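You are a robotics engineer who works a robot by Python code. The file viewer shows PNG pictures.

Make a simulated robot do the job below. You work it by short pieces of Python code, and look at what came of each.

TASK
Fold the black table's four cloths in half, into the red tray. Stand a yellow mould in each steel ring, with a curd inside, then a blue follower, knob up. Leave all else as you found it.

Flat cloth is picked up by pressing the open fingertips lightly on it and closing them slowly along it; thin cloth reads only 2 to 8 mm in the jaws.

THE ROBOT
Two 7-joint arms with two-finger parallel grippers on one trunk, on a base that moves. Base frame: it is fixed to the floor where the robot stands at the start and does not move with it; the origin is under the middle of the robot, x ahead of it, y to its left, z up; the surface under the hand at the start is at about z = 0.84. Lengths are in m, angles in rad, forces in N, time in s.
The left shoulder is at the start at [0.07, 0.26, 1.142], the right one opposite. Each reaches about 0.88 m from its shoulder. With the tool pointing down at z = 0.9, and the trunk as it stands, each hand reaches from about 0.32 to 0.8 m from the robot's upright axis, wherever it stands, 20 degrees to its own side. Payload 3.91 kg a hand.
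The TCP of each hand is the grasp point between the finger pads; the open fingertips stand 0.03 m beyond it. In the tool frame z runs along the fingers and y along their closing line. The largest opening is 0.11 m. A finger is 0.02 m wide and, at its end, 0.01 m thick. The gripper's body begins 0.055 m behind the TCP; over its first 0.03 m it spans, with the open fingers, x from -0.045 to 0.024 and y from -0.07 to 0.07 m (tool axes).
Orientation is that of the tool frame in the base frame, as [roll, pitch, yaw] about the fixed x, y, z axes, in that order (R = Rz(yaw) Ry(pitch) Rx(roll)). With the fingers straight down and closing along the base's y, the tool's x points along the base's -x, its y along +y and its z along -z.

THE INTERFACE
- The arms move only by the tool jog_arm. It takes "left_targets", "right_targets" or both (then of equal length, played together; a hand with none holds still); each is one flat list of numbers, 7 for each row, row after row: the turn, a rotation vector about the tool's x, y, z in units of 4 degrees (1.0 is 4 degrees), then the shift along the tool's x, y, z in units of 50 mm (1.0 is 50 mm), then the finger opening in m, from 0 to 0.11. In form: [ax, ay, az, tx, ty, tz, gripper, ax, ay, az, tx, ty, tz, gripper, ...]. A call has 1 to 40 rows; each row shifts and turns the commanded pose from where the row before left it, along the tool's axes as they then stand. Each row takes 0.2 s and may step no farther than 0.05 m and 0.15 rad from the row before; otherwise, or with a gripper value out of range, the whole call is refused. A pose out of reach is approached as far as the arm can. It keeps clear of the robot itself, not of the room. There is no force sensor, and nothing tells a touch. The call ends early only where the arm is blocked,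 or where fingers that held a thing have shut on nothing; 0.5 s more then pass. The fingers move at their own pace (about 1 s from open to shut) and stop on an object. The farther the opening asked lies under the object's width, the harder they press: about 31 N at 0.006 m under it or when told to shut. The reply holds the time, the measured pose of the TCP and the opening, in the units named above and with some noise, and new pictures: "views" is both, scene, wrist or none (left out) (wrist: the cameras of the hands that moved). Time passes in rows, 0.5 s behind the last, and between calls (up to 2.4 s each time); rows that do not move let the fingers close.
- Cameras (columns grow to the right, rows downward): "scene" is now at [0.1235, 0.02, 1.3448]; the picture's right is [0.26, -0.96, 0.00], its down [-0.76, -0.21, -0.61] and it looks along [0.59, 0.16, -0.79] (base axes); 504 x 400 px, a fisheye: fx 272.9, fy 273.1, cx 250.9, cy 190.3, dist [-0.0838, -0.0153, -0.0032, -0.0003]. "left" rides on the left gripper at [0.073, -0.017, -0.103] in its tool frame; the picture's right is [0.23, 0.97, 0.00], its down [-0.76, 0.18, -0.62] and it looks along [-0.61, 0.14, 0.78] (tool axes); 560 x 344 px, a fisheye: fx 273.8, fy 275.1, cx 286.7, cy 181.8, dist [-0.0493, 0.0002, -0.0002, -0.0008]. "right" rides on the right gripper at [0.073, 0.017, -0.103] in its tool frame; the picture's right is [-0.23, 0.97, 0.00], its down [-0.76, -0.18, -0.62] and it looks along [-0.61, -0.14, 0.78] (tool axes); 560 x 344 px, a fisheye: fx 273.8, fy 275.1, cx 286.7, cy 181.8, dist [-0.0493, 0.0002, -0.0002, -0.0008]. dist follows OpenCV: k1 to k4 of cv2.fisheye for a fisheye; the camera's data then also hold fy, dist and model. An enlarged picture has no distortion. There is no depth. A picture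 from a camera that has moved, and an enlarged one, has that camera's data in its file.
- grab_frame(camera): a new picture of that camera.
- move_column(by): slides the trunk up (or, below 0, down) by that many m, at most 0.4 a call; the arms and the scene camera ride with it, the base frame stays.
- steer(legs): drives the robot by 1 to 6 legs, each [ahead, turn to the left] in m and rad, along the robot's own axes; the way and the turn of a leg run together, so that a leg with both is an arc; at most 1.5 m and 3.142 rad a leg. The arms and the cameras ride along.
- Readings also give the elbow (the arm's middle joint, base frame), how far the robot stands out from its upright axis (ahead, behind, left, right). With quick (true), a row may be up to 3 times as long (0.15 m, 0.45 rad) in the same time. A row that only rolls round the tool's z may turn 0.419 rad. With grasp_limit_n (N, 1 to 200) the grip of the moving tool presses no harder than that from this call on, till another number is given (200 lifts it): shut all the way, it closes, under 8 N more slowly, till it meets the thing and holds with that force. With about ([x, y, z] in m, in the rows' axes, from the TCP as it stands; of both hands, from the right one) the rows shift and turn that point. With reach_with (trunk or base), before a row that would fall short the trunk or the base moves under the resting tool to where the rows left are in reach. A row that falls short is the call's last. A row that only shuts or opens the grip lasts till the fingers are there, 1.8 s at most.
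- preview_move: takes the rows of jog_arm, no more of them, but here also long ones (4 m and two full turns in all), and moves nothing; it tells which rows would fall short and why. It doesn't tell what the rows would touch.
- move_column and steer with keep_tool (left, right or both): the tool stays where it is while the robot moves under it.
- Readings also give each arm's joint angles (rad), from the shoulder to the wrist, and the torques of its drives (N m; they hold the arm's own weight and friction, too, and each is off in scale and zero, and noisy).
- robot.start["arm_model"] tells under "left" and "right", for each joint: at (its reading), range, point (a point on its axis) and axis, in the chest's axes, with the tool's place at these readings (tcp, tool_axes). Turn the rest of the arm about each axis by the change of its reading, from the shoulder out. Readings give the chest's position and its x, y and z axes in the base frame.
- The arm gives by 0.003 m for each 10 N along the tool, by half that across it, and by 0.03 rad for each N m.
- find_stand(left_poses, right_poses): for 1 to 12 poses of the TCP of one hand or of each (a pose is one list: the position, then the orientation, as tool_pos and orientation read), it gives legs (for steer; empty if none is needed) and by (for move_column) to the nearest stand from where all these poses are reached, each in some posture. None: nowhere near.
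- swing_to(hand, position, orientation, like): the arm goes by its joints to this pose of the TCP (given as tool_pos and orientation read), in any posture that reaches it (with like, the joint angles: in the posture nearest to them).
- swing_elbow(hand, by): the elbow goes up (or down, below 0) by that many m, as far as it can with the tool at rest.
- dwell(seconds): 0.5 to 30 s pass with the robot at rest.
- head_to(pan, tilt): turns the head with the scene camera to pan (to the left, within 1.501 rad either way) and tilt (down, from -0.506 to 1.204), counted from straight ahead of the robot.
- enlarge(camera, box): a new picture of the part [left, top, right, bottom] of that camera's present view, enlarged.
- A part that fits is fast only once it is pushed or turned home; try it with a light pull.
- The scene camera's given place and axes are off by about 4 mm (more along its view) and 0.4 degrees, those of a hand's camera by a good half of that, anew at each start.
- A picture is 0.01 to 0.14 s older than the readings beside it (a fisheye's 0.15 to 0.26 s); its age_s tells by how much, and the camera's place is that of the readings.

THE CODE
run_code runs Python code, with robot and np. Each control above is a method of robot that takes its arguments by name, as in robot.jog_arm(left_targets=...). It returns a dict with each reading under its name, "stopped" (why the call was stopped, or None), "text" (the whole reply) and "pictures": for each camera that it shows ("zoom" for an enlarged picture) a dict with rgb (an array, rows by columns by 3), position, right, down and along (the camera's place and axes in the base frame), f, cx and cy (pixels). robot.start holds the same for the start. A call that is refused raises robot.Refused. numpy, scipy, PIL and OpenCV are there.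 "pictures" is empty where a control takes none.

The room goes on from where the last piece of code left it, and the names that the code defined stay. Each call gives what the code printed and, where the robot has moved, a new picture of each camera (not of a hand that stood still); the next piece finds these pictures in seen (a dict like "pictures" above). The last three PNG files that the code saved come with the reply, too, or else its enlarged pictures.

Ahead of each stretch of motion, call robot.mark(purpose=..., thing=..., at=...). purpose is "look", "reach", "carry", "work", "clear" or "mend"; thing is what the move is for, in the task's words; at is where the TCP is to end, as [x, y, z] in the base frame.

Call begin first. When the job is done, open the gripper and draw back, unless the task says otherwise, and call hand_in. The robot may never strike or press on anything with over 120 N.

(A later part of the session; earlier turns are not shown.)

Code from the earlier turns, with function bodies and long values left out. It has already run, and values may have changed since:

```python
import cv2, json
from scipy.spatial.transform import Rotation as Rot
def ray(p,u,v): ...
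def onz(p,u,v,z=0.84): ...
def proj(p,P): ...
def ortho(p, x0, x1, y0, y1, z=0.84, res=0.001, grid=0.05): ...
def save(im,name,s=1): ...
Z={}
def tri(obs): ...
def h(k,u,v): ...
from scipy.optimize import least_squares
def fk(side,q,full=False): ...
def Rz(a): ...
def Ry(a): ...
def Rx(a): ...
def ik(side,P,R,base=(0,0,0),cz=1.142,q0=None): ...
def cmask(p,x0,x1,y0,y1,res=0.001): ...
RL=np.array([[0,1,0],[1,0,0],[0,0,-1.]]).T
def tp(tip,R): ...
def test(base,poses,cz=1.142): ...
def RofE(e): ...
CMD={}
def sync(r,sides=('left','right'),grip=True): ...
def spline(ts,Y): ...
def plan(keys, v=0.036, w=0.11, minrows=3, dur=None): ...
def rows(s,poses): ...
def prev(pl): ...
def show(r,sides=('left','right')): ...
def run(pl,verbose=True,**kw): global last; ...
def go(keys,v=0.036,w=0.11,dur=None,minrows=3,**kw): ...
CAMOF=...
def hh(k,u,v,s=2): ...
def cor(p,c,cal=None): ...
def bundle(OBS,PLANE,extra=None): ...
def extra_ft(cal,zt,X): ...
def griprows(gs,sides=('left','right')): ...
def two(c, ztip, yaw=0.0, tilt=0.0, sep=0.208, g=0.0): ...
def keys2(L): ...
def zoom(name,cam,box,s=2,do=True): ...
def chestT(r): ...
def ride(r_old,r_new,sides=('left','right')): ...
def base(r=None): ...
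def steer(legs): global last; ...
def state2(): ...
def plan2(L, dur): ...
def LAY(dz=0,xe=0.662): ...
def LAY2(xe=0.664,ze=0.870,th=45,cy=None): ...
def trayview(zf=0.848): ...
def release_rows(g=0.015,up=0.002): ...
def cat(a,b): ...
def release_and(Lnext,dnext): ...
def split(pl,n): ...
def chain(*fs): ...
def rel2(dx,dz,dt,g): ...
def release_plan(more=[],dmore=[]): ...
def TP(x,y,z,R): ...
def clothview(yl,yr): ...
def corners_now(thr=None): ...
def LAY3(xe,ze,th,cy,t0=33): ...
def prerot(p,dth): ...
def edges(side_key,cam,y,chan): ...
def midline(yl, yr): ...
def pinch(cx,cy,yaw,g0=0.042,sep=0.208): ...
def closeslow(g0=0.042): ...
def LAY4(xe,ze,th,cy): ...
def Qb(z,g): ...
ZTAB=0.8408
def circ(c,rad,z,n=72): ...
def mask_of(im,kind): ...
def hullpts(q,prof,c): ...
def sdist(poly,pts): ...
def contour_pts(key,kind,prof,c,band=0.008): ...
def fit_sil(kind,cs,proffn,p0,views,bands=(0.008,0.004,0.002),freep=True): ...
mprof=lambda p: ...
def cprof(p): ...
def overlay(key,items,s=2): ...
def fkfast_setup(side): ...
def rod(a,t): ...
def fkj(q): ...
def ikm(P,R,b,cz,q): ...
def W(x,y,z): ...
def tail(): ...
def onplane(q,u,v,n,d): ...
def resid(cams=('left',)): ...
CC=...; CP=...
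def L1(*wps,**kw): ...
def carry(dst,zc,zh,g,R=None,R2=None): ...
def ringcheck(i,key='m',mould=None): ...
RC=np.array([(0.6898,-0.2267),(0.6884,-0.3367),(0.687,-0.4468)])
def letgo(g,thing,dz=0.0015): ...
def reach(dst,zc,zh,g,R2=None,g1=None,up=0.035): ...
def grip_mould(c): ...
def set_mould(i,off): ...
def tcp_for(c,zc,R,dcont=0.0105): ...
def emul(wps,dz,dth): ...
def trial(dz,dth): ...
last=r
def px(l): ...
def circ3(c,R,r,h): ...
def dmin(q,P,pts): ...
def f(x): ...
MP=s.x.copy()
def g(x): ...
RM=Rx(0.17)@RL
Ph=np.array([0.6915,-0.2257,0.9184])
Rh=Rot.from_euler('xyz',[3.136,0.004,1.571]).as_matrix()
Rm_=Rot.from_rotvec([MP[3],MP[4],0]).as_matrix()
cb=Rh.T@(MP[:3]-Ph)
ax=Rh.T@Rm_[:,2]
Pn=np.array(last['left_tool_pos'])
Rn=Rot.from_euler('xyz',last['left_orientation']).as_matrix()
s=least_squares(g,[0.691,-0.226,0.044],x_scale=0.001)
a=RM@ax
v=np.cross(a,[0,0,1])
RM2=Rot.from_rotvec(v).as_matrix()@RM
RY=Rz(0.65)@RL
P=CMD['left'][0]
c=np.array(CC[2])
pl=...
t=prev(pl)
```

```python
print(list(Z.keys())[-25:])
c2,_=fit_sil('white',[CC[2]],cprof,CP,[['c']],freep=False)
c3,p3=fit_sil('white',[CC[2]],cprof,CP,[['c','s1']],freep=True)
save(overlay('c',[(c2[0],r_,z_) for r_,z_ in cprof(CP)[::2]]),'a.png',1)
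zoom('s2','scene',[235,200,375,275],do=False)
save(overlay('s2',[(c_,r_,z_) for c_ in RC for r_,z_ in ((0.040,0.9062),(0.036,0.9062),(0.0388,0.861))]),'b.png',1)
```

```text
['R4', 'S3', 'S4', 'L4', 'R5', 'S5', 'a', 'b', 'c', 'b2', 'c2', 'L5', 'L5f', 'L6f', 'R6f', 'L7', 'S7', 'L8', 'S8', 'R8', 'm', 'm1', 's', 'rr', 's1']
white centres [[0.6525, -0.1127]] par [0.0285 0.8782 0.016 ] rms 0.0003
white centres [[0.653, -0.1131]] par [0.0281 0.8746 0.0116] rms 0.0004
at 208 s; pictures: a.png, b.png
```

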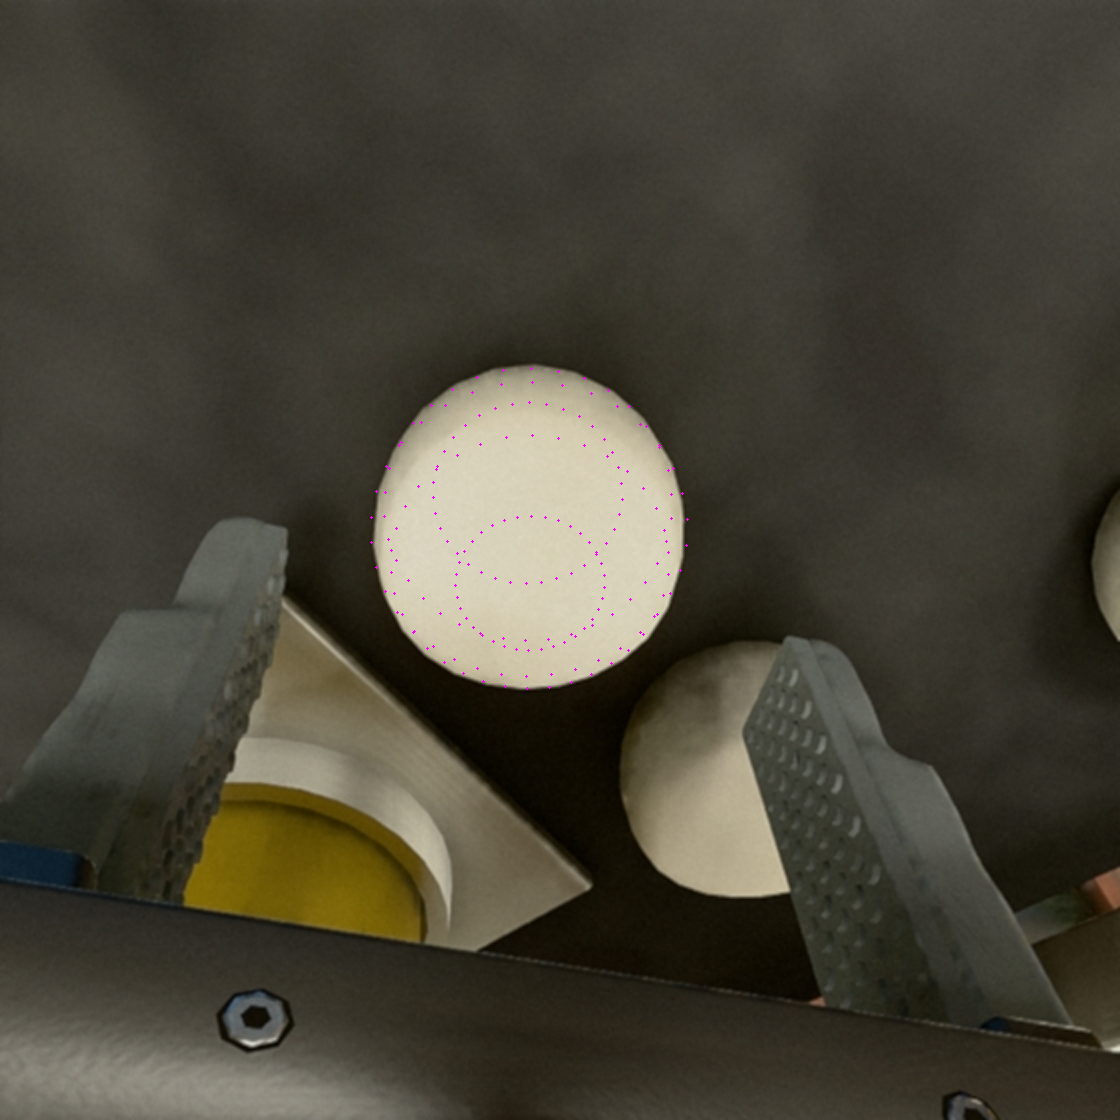

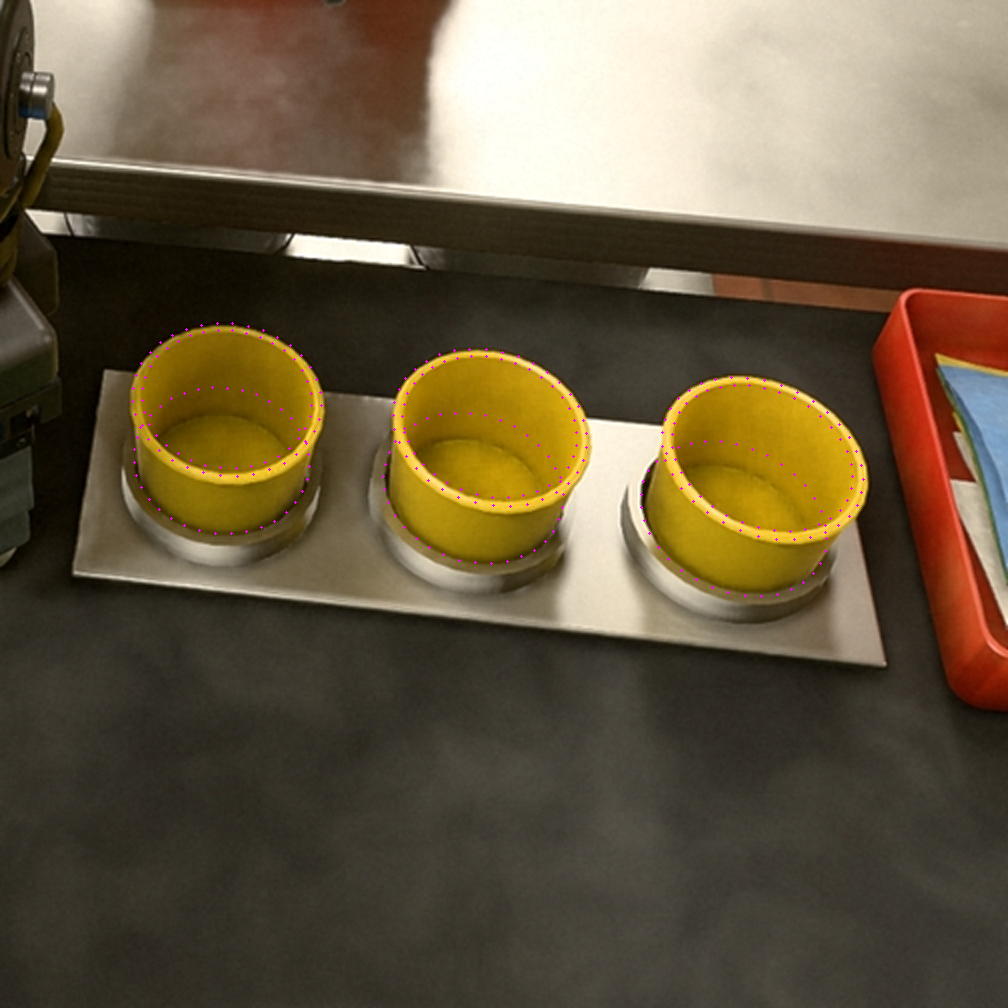

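```python
CP2=np.array([0.0282,0.8755,0.0125])
c=np.array([0.6529,-0.1131])
robot.mark(purpose='reach',thing='curd',at=[float(c[0]),float(c[1]),0.8845])
r=run(L1(([*(c+[0.0002,-0.0004]),0.8843],RY,0.072),dur=[4]))
r=run(griprows([0.04],('left',)),grasp_limit_n=3)
zoom('c','left',[170,30,420,250])
```

```text
left t 209.7 P [ 0.6523 -0.1137  0.8842] err mm [-0.8 -0.2 -0.1] rot err [ 0.002  0.001 -0.004] g 0.0736 q [1.532, 0.841, -2.073, 1.981, -1.087, -0.227, 2.222] tq [15.12, 2.58, 5.78, -2.25, 0.14, 0.07, 0.14]
left t 211.4 P [ 0.653  -0.1138  0.8847] err mm [-0.1 -0.3  0.4] rot err [ 0.002  0.001 -0.004] g 0.0543 q [1.534, 0.841, -2.073, 1.979, -1.087, -0.225, 2.22] tq [14.66, 2.46, 5.81, -2.56, 0.1, 0.02, 0.21]
at 211 s; pictures: scene, left, c.png
```

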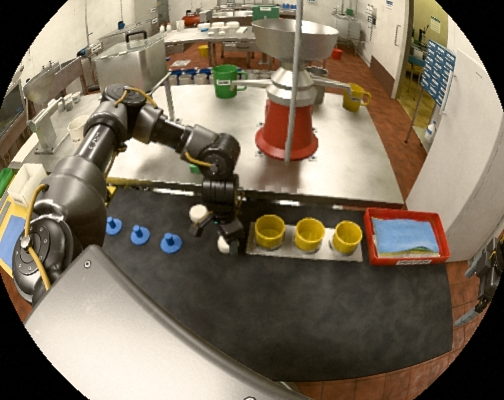

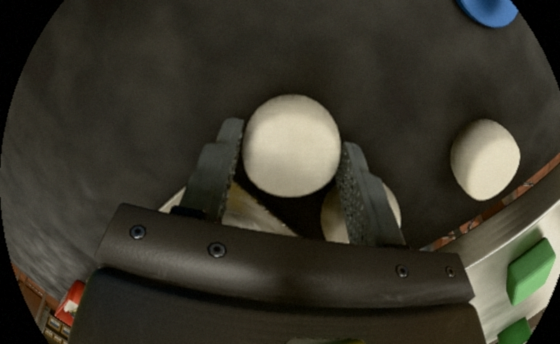

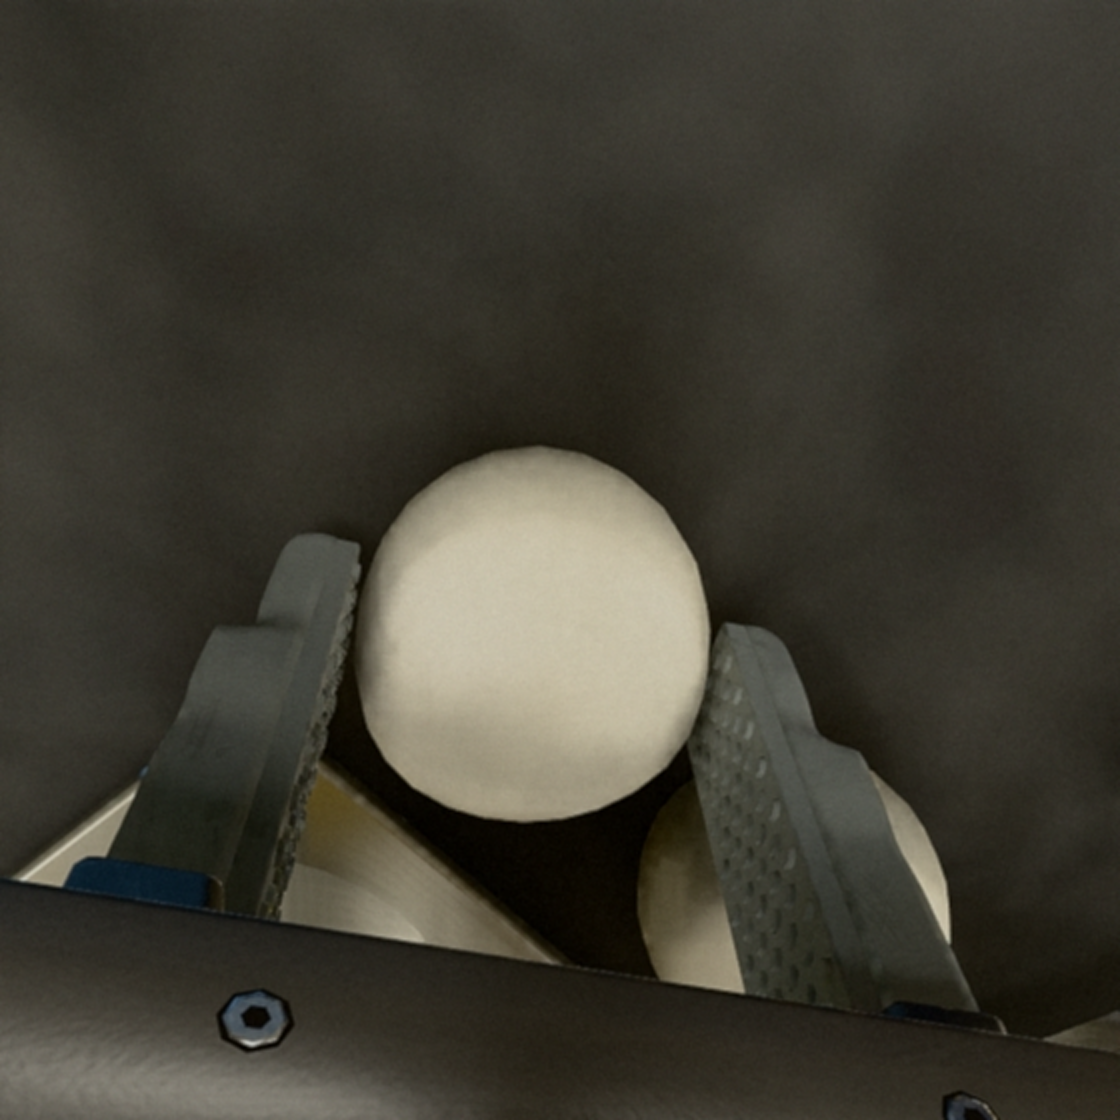

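```python
cc,_=fit_sil('white',[c],cprof,CP2,[['c']],freep=False)
off=cc[0]-np.array(last['left_tool_pos'][:2]); print('off',off)
MC=[np.array([0.6903,-0.2262]),np.array([0.6896,-0.336]),np.array([0.6873,-0.4472])]
pl=carry(MC[2]-off,0.974,0.957,0.04)
t=prev(pl); print(t); assert 'every row' in t
robot.mark(purpose='carry',thing='curd',at=[float(MC[2][0]),float(MC[2][1]),0.938])
r=run(pl)
zoom('c','left',[170,30,420,250]); zoom('s1','scene',[270,200,390,275])
```

```text
white centres [[0.6524, -0.1142]] par [0.0282 0.8755 0.0125] rms 0.0009
off [-0.00059518 -0.0004395 ]
every row is in reach
STOPPED stopped in row 6 (left hand): the held thing left the tool; the commanded pose is now the measured one
left t 213.1 P [ 0.6575 -0.162   0.9737] err mm [-30.4 284.8  16.7] rot err [-0.003 -0.002 -0.003] g 0.0406 q [1.707, 0.752, -1.986, 2.042, -1.237, -0.056, 2.393] tq [15.63, 0.88, 6.66, -3.39, 0.23, -0.07, 0.05]
time_s: 213.1
left_tool_pos: [0.6575, -0.162, 0.9737]
left_orientation: [3.142, 0.004, 2.218]
left_grip_width: 0.0406
left_joint angles: [1.707, 0.752, -1.986, 2.042, -1.237, -0.056, 2.393]
left_joint torques: [15.63, 0.88, 6.66, -3.39, 0.23, -0.07, 0.05]
left_elbow: [0.673, 0.058, 1.318]
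right_tool_pos: [0.3733, -0.6283, 1.1421]
right_orientation: [3.135, -0.007, -2.061]
right_grip_width: 0.1098
right_joint angles: [2.206, 0.641, -2.025, 2.255, -1.222, 0.361, 1.564]
right_joint torques: [16.49, -4.29, 5.45, -2.12, -0.33, 0.16, -0.45]
right_elbow: [0.198, -0.78, 1.47]
left joints allow a turn about the tool's z of: [5.411, -0.524]
trunk travel left (down, up): [-0.801, 0.139]
robot x, y, heading: [0.1167, -0.2151, -0.483]
stands out: [0.51, 0.28, 0.58, 0.54]
chest position: [0.1182, -0.2116, 1.2905]
chest axes: [[0.8842, -0.4671, 0.0002], [0.4671, 0.8842, -0.0009], [0.0002, 0.0009, 1.0]]
head pan, tilt: [0.6, 0.798]
stopped in row 6 (left hand): the held thing left the tool; the commanded pose is now the measured one
Traceback (most recent call last):
  File "code91", line 7, in <module>
    r=run(pl)
  File "code10", line 60, in run
    if r['stopped']: print(r['text']); raise RuntimeError('stopped')
                                       ^^^^^^^^^^^^^^^^^^^^^^^^^^^^^
RuntimeError: stopped
at 213 s; pictures: scene, left
```

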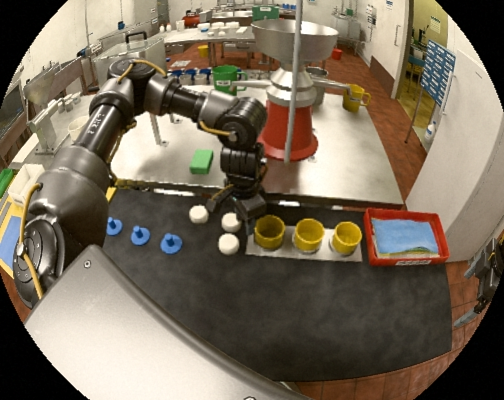

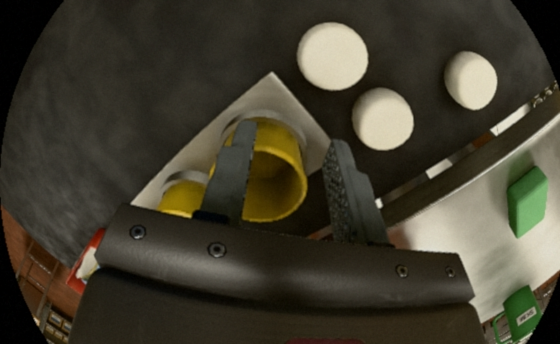

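```python
sync(last,grip=True)
print(CMD['left'])
zoom('c1','left',[280,5,430,160]); zoom('c2','left',[425,35,515,125]); zoom('s1','scene',[180,195,260,265])
```

```text
[array([ 0.6575, -0.162 ,  0.9737]), array([[-6.02953108e-01,  7.97773899e-01,  2.08685514e-03],
       [ 7.97766601e-01,  6.02956582e-01, -3.43669590e-03],
       [-3.99998933e-03, -4.07343140e-04, -9.99991917e-01]]), 0.0406]
at 213 s; pictures: c1.png, c2.png, s1.png
```

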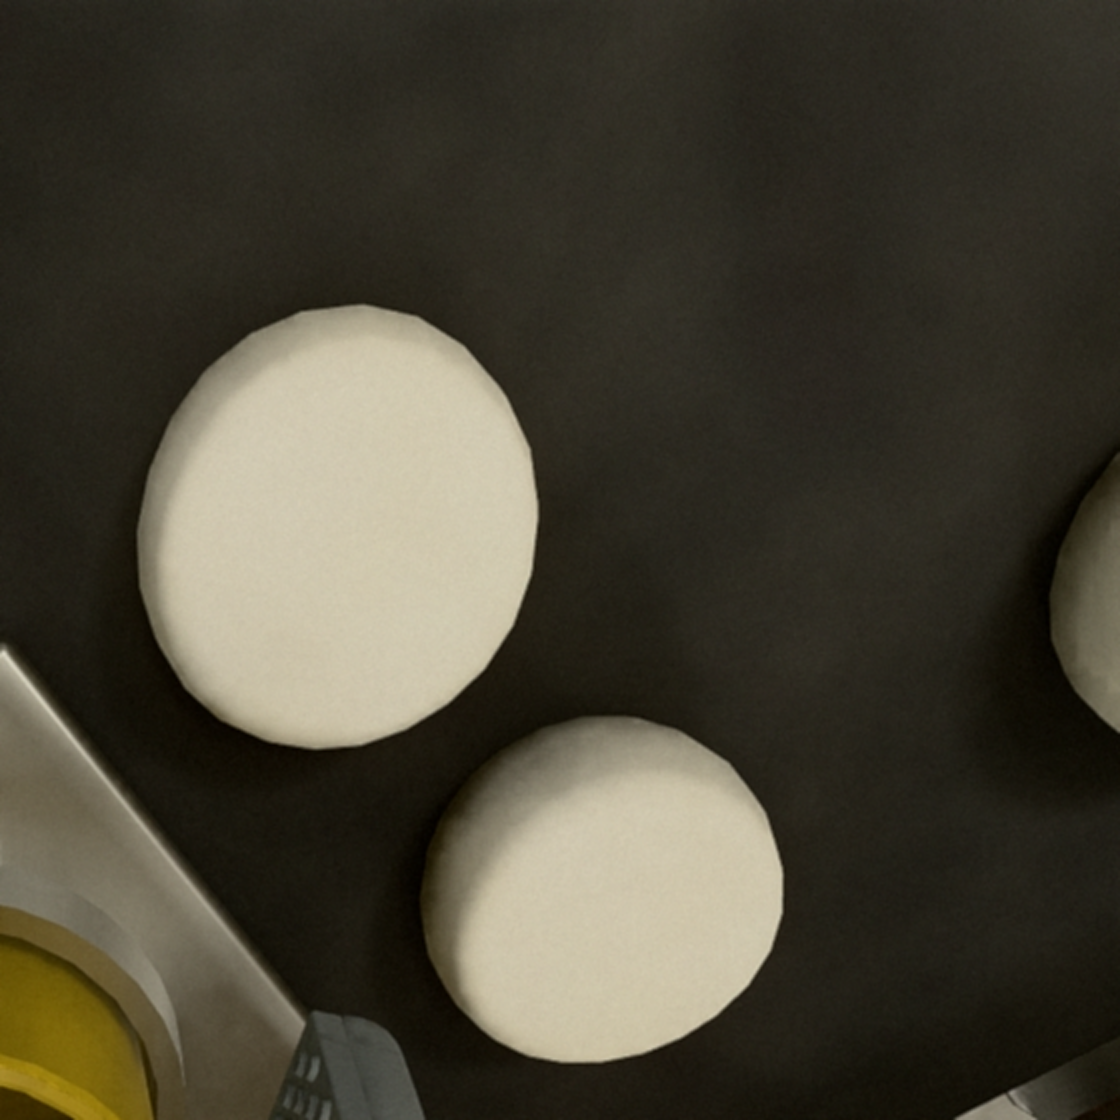

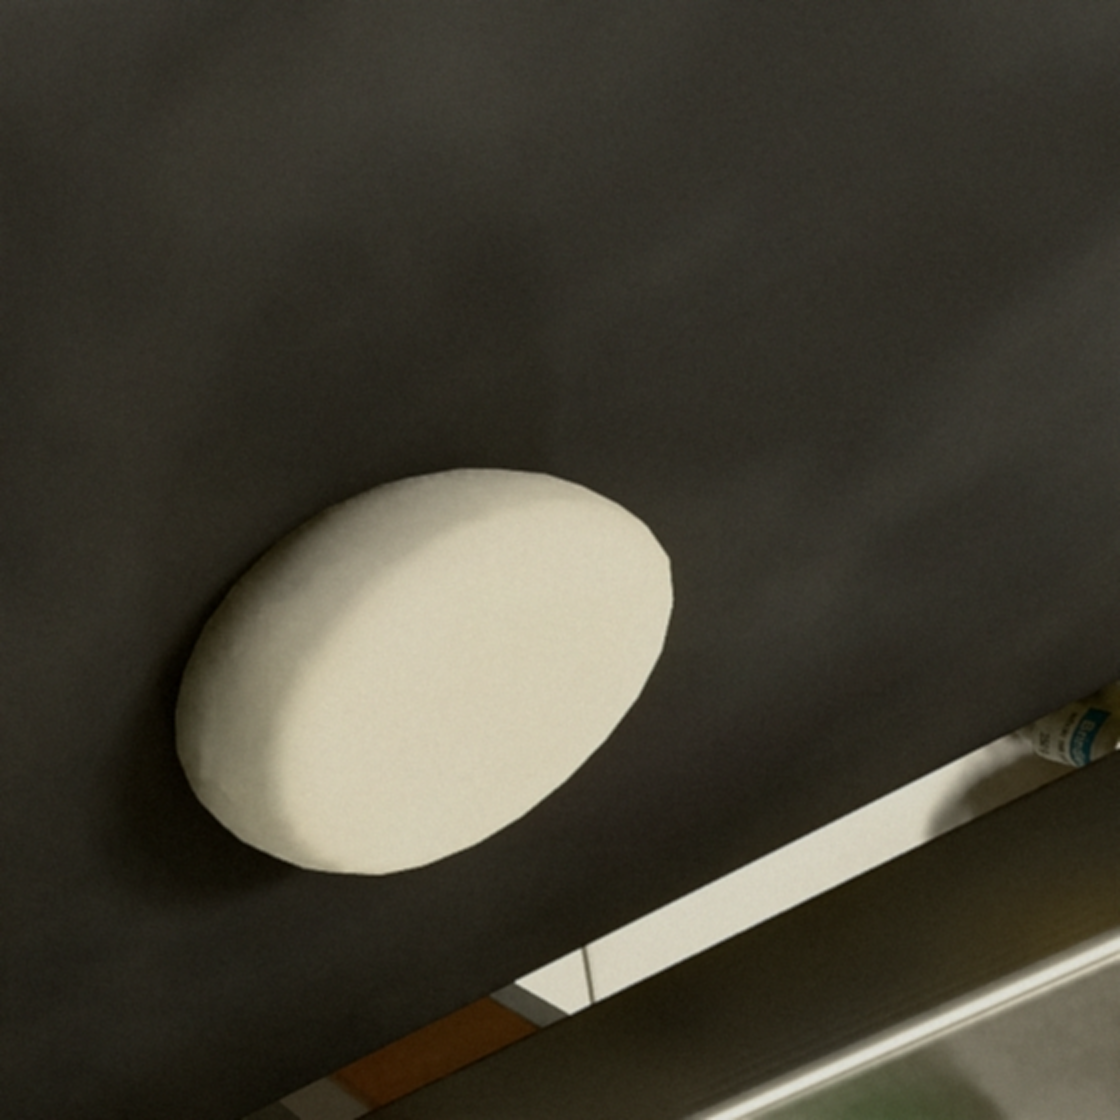

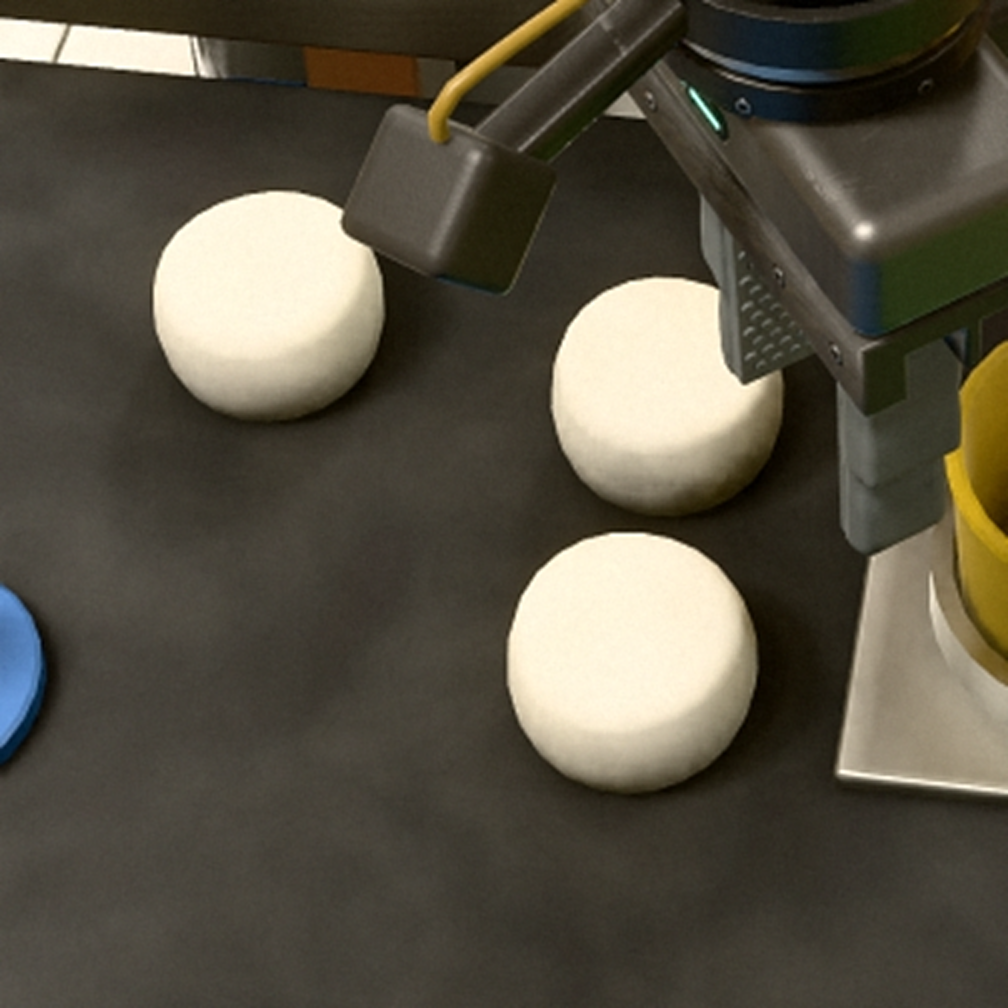

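```python
def bprof(p):
    h=p[1]-ZTAB
    return [(p[2],ZTAB),(p[4],ZTAB+0.12*h),(p[0]-p[5],ZTAB+0.3*h),(p[0],ZTAB+0.5*h),(p[0]-p[5],ZTAB+0.7*h),(p[4],ZTAB+0.88*h),(p[3],p[1])]
cc,BP=fit_sil('white',[CC[0],CC[1],[0.654,-0.116]],bprof,[0.0283,0.873,0.022,0.022,0.026,0.0005],[['c2','s1'],['c1','s1'],['c1','s1']],freep=True,bands=(0.005,0.002,0.001))
def bprof2(p):
    h=p[1]-ZTAB
    return [(p[0]-p[2]*(2*u-1)**2,ZTAB+u*h) for u in np.linspace(0,1,9)]
cc2,BP2=fit_sil('white',cc,bprof2,[0.0283,0.873,0.005],[['c2','s1'],['c1','s1'],['c1','s1']],freep=True,bands=(0.005,0.002,0.001))
save(overlay('s1',[(c_,r_,z_) for c_ in cc2 for r_,z_ in bprof2(BP2)[::4]]),'a.png',1)
save(overlay('c1',[(c_,r_,z_) for c_ in cc2 for r_,z_ in bprof2(BP2)[::4]]),'b.png',1)
save(overlay('c2',[(c_,r_,z_) for c_ in cc2[:1] for r_,z_ in bprof2(BP2)[::4]]),'o.png',1)
```

```text
white centres [[0.7492, -0.0045], [0.7323, -0.1102], [0.6546, -0.1146]] par [ 2.850e-02  8.688e-01 -1.900e-02  2.370e-02  2.680e-02  3.000e-04] rms 0.0004
white centres [[0.7501, -0.004], [0.7333, -0.11], [0.6554, -0.1145]] par [0.029  0.8665 0.0036] rms 0.0004
at 213 s; pictures: a.png, b.png, o.png
```

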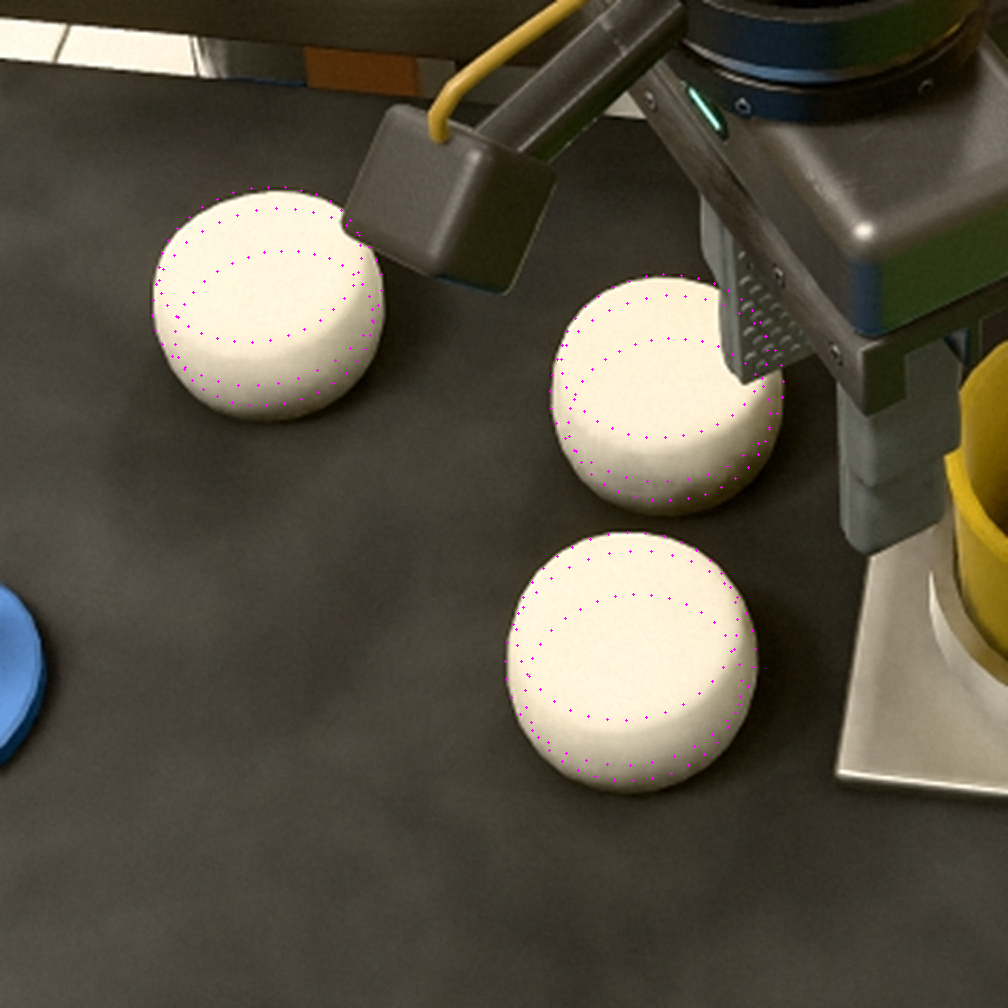

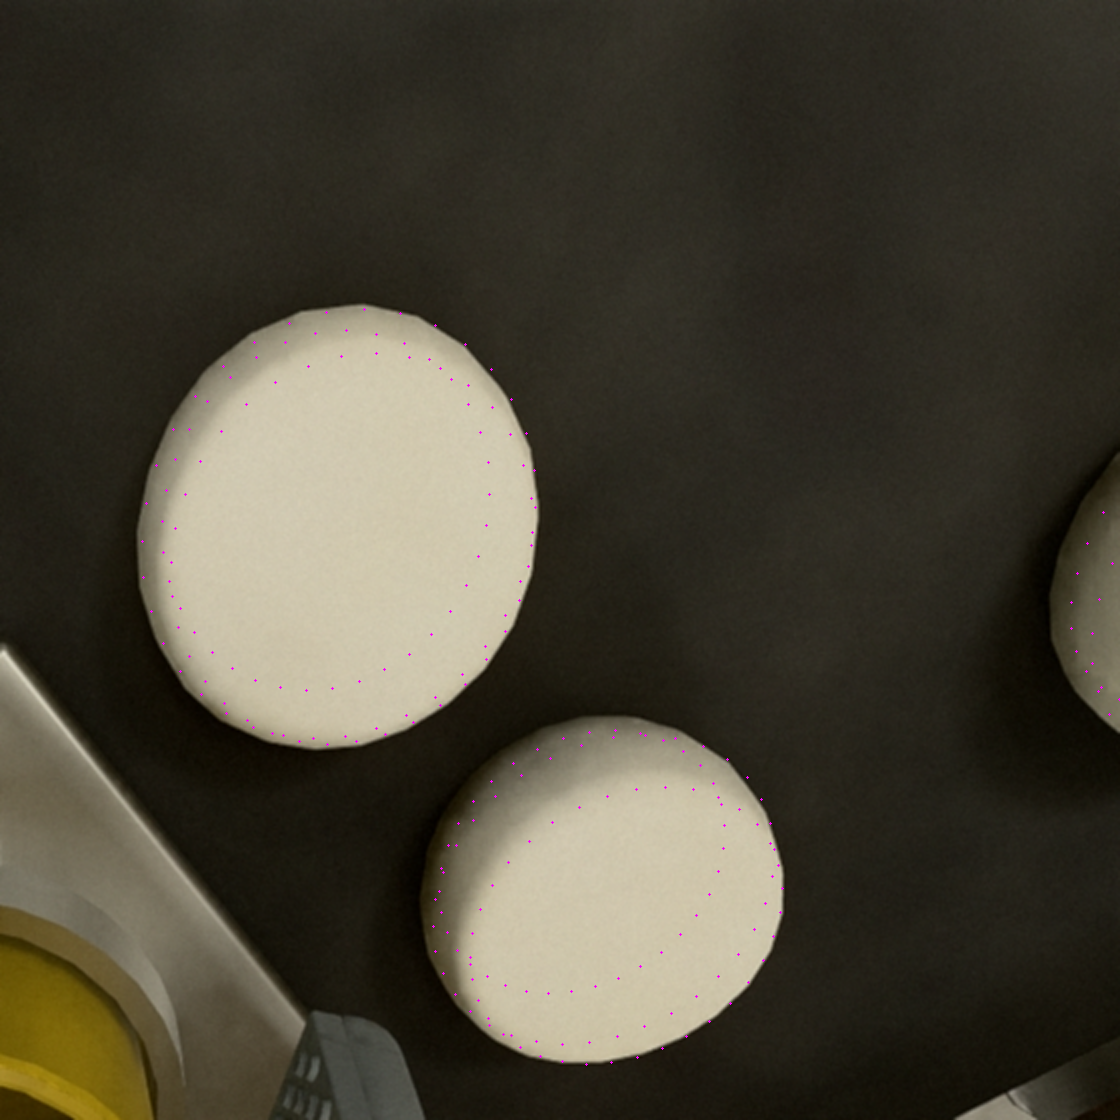

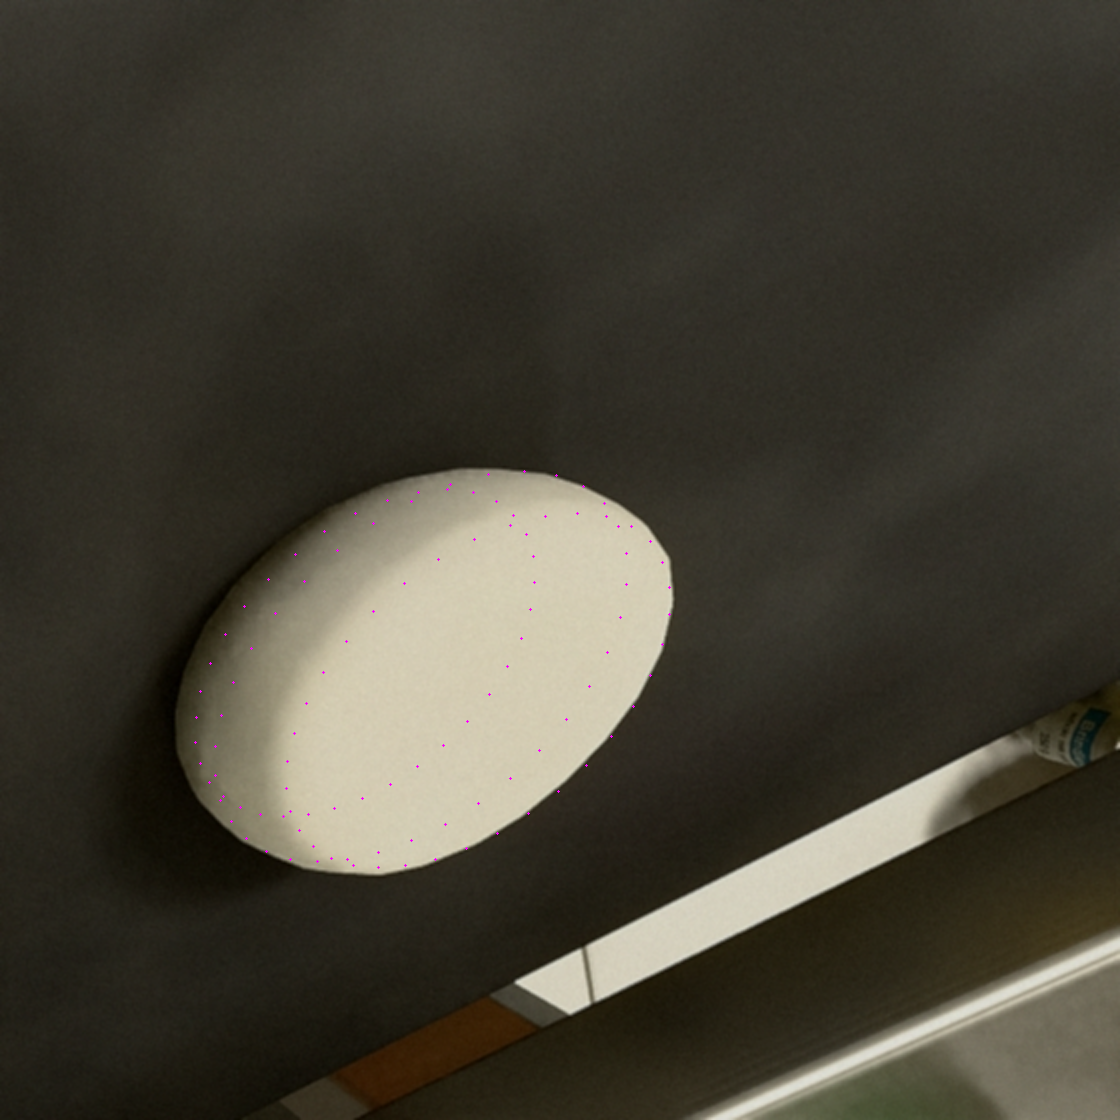

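```python
mask_old=mask_of
def mask_of(rgb,kind):
    if kind!='curd': return mask_old(rgb,kind)
    g_=cv2.GaussianBlur(rgb,(0,0),0.8).astype(float).mean(2)
    bg=cv2.morphologyEx(g_.astype(np.float32),cv2.MORPH_ERODE,np.ones((7,7),np.uint8)); fg=cv2.morphologyEx(g_.astype(np.float32),cv2.MORPH_DILATE,np.ones((7,7),np.uint8))
    m=((g_>(bg+fg)/2)&(fg-bg>16))|(g_>85)
    m=m.astype(np.uint8)
    return m
cc2,BP2=fit_sil('curd',cc,bprof2,[0.0283,0.87,0.004],[['c2','s1'],['c1','s1'],['c1','s1']],freep=True,bands=(0.004,0.002,0.001))
def bprof3(p):
    h=p[1]-ZTAB
    return [(p[0]-p[2]*abs(2*u-1)**p[3],ZTAB+u*h) for u in np.linspace(0,1,13)]
cc3,BP3=fit_sil('curd',cc2,bprof3,[*BP2,2.0],[['c2','s1'],['c1','s1'],['c1','s1']],freep=True,bands=(0.002,0.001))
save(overlay('s1',[(c_,r_,z_) for c_ in cc3 for r_,z_ in bprof3(BP3)[::6]]),'a.png',1)
save(overlay('c2',[(c_,r_,z_) for c_ in cc3[:1] for r_,z_ in bprof3(BP3)[::6]]),'o.png',1)
ccg,_=fit_sil('curd',[c],bprof3,BP3,[['c']],freep=False,bands=(0.003,0.001))
save(overlay('c',[(c_,r_,z_) for c_ in ccg for r_,z_ in bprof3(BP3)[::6]]),'b.png',1)
```

```text
curd centres [[0.7487, -0.005], [0.7318, -0.1104], [0.6544, -0.1149]] par [0.0288 0.8664 0.002 ] rms 0.0003
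curd centres [[0.7486, -0.0051], [0.7317, -0.1104], [0.6544, -0.1149]] par [0.0288 0.8664 0.002  1.9408] rms 0.0003
curd centres [[0.6544, -0.115]] par [0.0288 0.8664 0.002  1.9408] rms 0.0005
at 213 s; pictures: a.png, o.png, b.png
```

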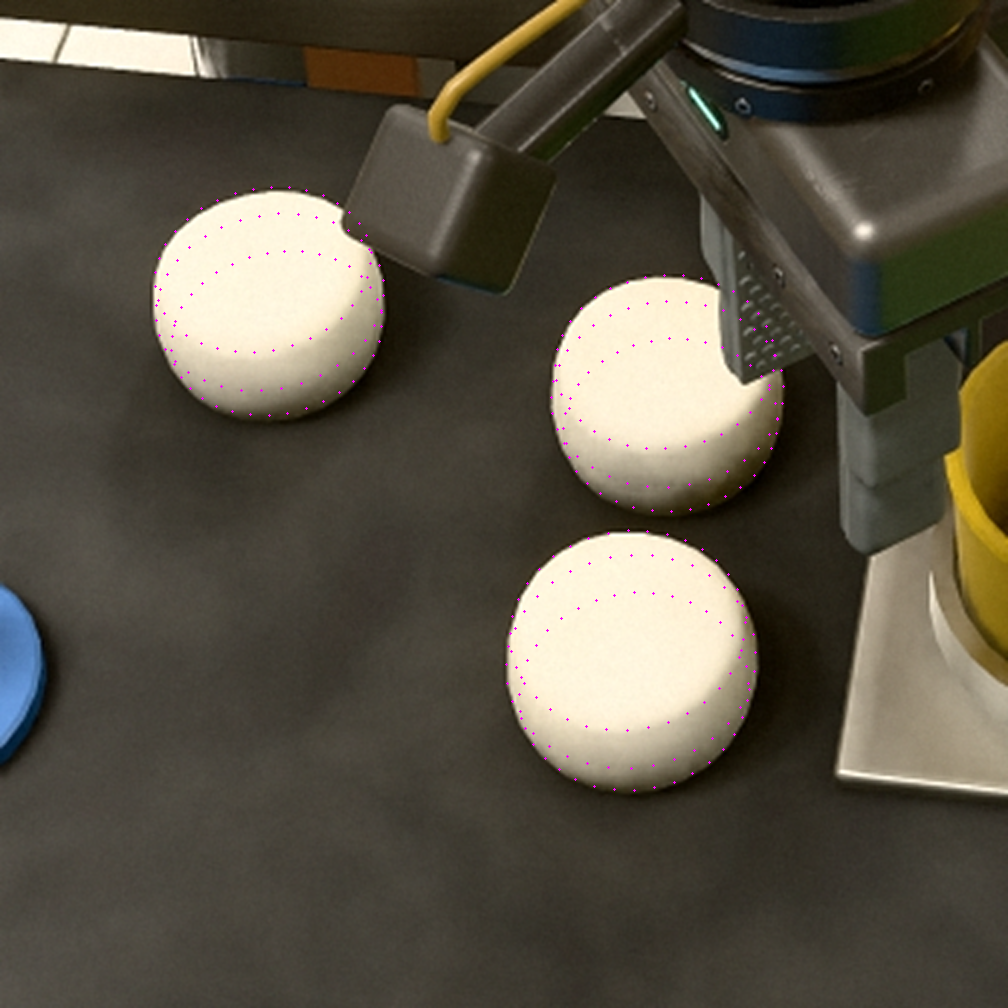

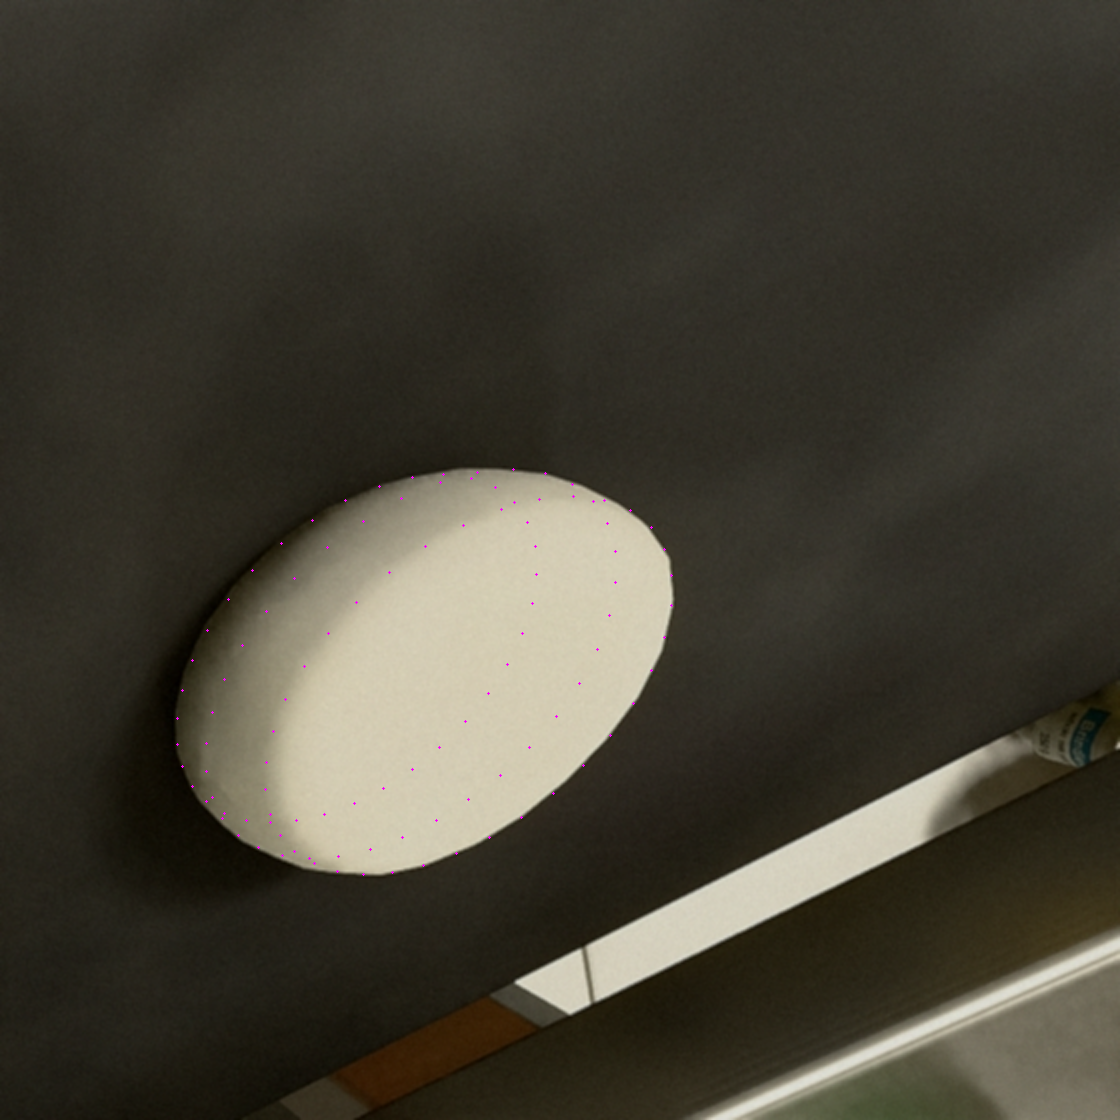

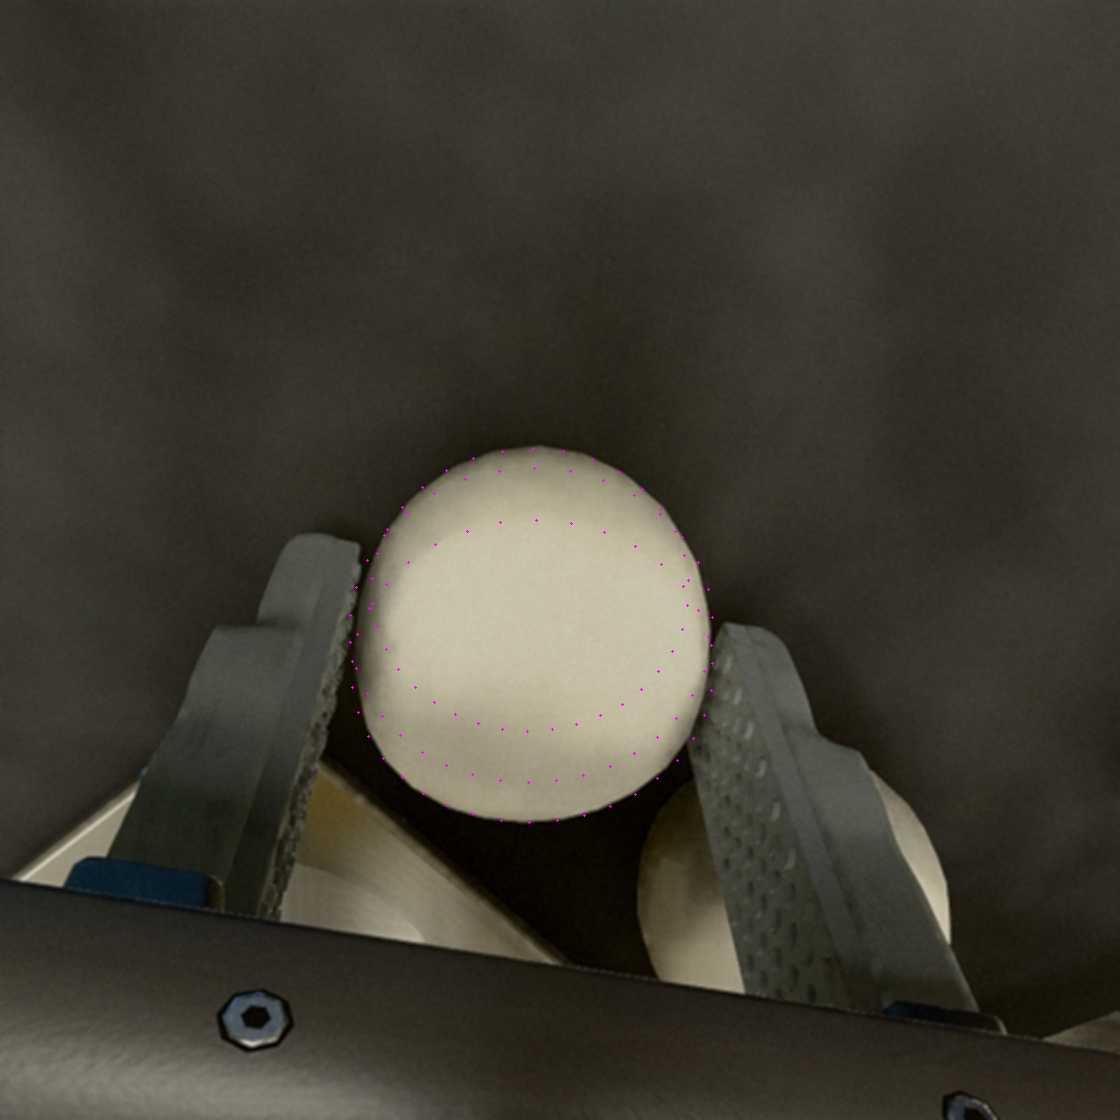

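```python
CC=np.array(cc3); c=CC[2]
ZG=0.8757
pl=L1(([c[0]+0.0005,c[1]-0.008,0.935],RY,0.074),([*(c+[0.0004,0]),0.905],RY,0.074),([*(c+[0.0004,0]),ZG],RY,0.074),dur=[3,2,3])
t=prev(pl); print(t); assert 'every row' in t
robot.mark(purpose='mend',thing='curd',at=[float(c[0]),float(c[1]),ZG])
r=run(pl)
assert r['left_grip_width']>0.07 and abs(r['left_tool_pos'][2]-ZG)<0.0015
r=run(griprows([0.04],('left',)),grasp_limit_n=4)
zoom('c','left',[170,30,420,250])
```

```text
every row is in reach
left t 215.2 P [ 0.655  -0.1154  0.8759] err mm [ 0.2 -0.5  0.2] rot err [ 0.003 -0.    -0.001] g 0.0745 q [1.501, 0.831, -2.07, 1.946, -1.07, -0.237, 2.201] tq [14.6, 1.86, 5.93, -2.21, 0.03, 0.26, 0.07]
left t 217.0 P [ 0.6548 -0.1157  0.8759] err mm [-0.  -0.8  0.2] rot err [0.003 0.003 0.004] g 0.0543 q [1.501, 0.831, -2.066, 1.944, -1.072, -0.234, 2.206] tq [14.7, 1.91, 5.81, -2.11, 0.14, 0.13, 0.11]
at 217 s; pictures: scene, left, c.png
```

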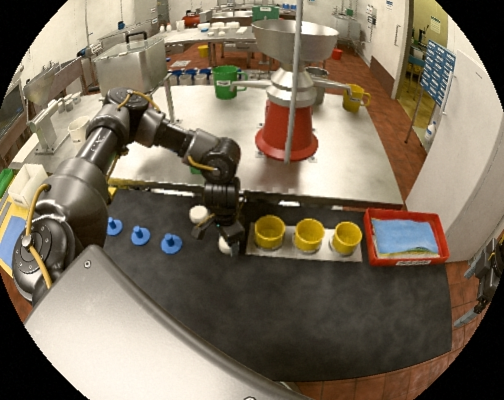

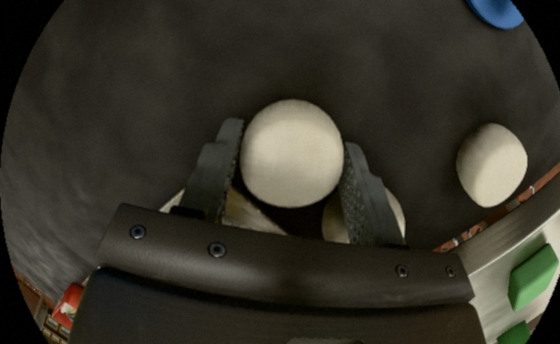

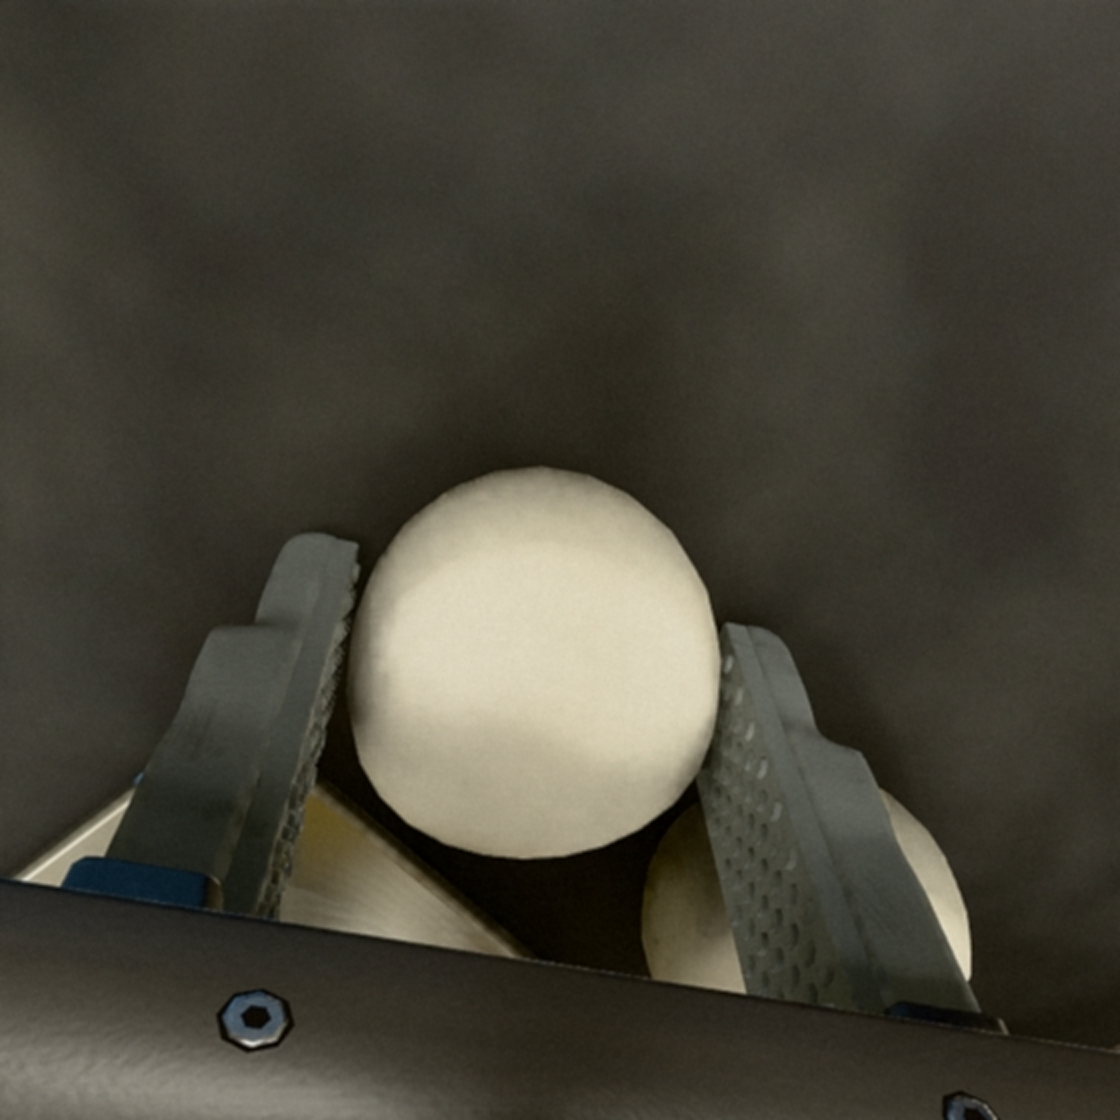

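```python
Z['cg']=Z['c']; CAMOF['cg']='left'
P=CMD['left'][0]
robot.mark(purpose='carry',thing='curd',at=[float(MC[2][0]),float(MC[2][1]),0.938])
r=run(L1(([P[0],P[1],ZG+0.003],RY,0.04),([P[0],P[1],ZG+0.016],RY,0.04),dur=[1,2]))
zoom('c','left',[170,30,420,250])
```

```text
left t 218.2 P [ 0.6547 -0.1157  0.8918] err mm [-0.1 -0.8  0.1] rot err [0.002 0.004 0.004] g 0.0498 q [1.532, 0.841, -2.054, 1.977, -1.107, -0.216, 2.231] tq [15.14, 1.75, 6.07, -2.59, 0.14, 0.23, 0.08]
at 218 s; pictures: scene, left, c.png
```

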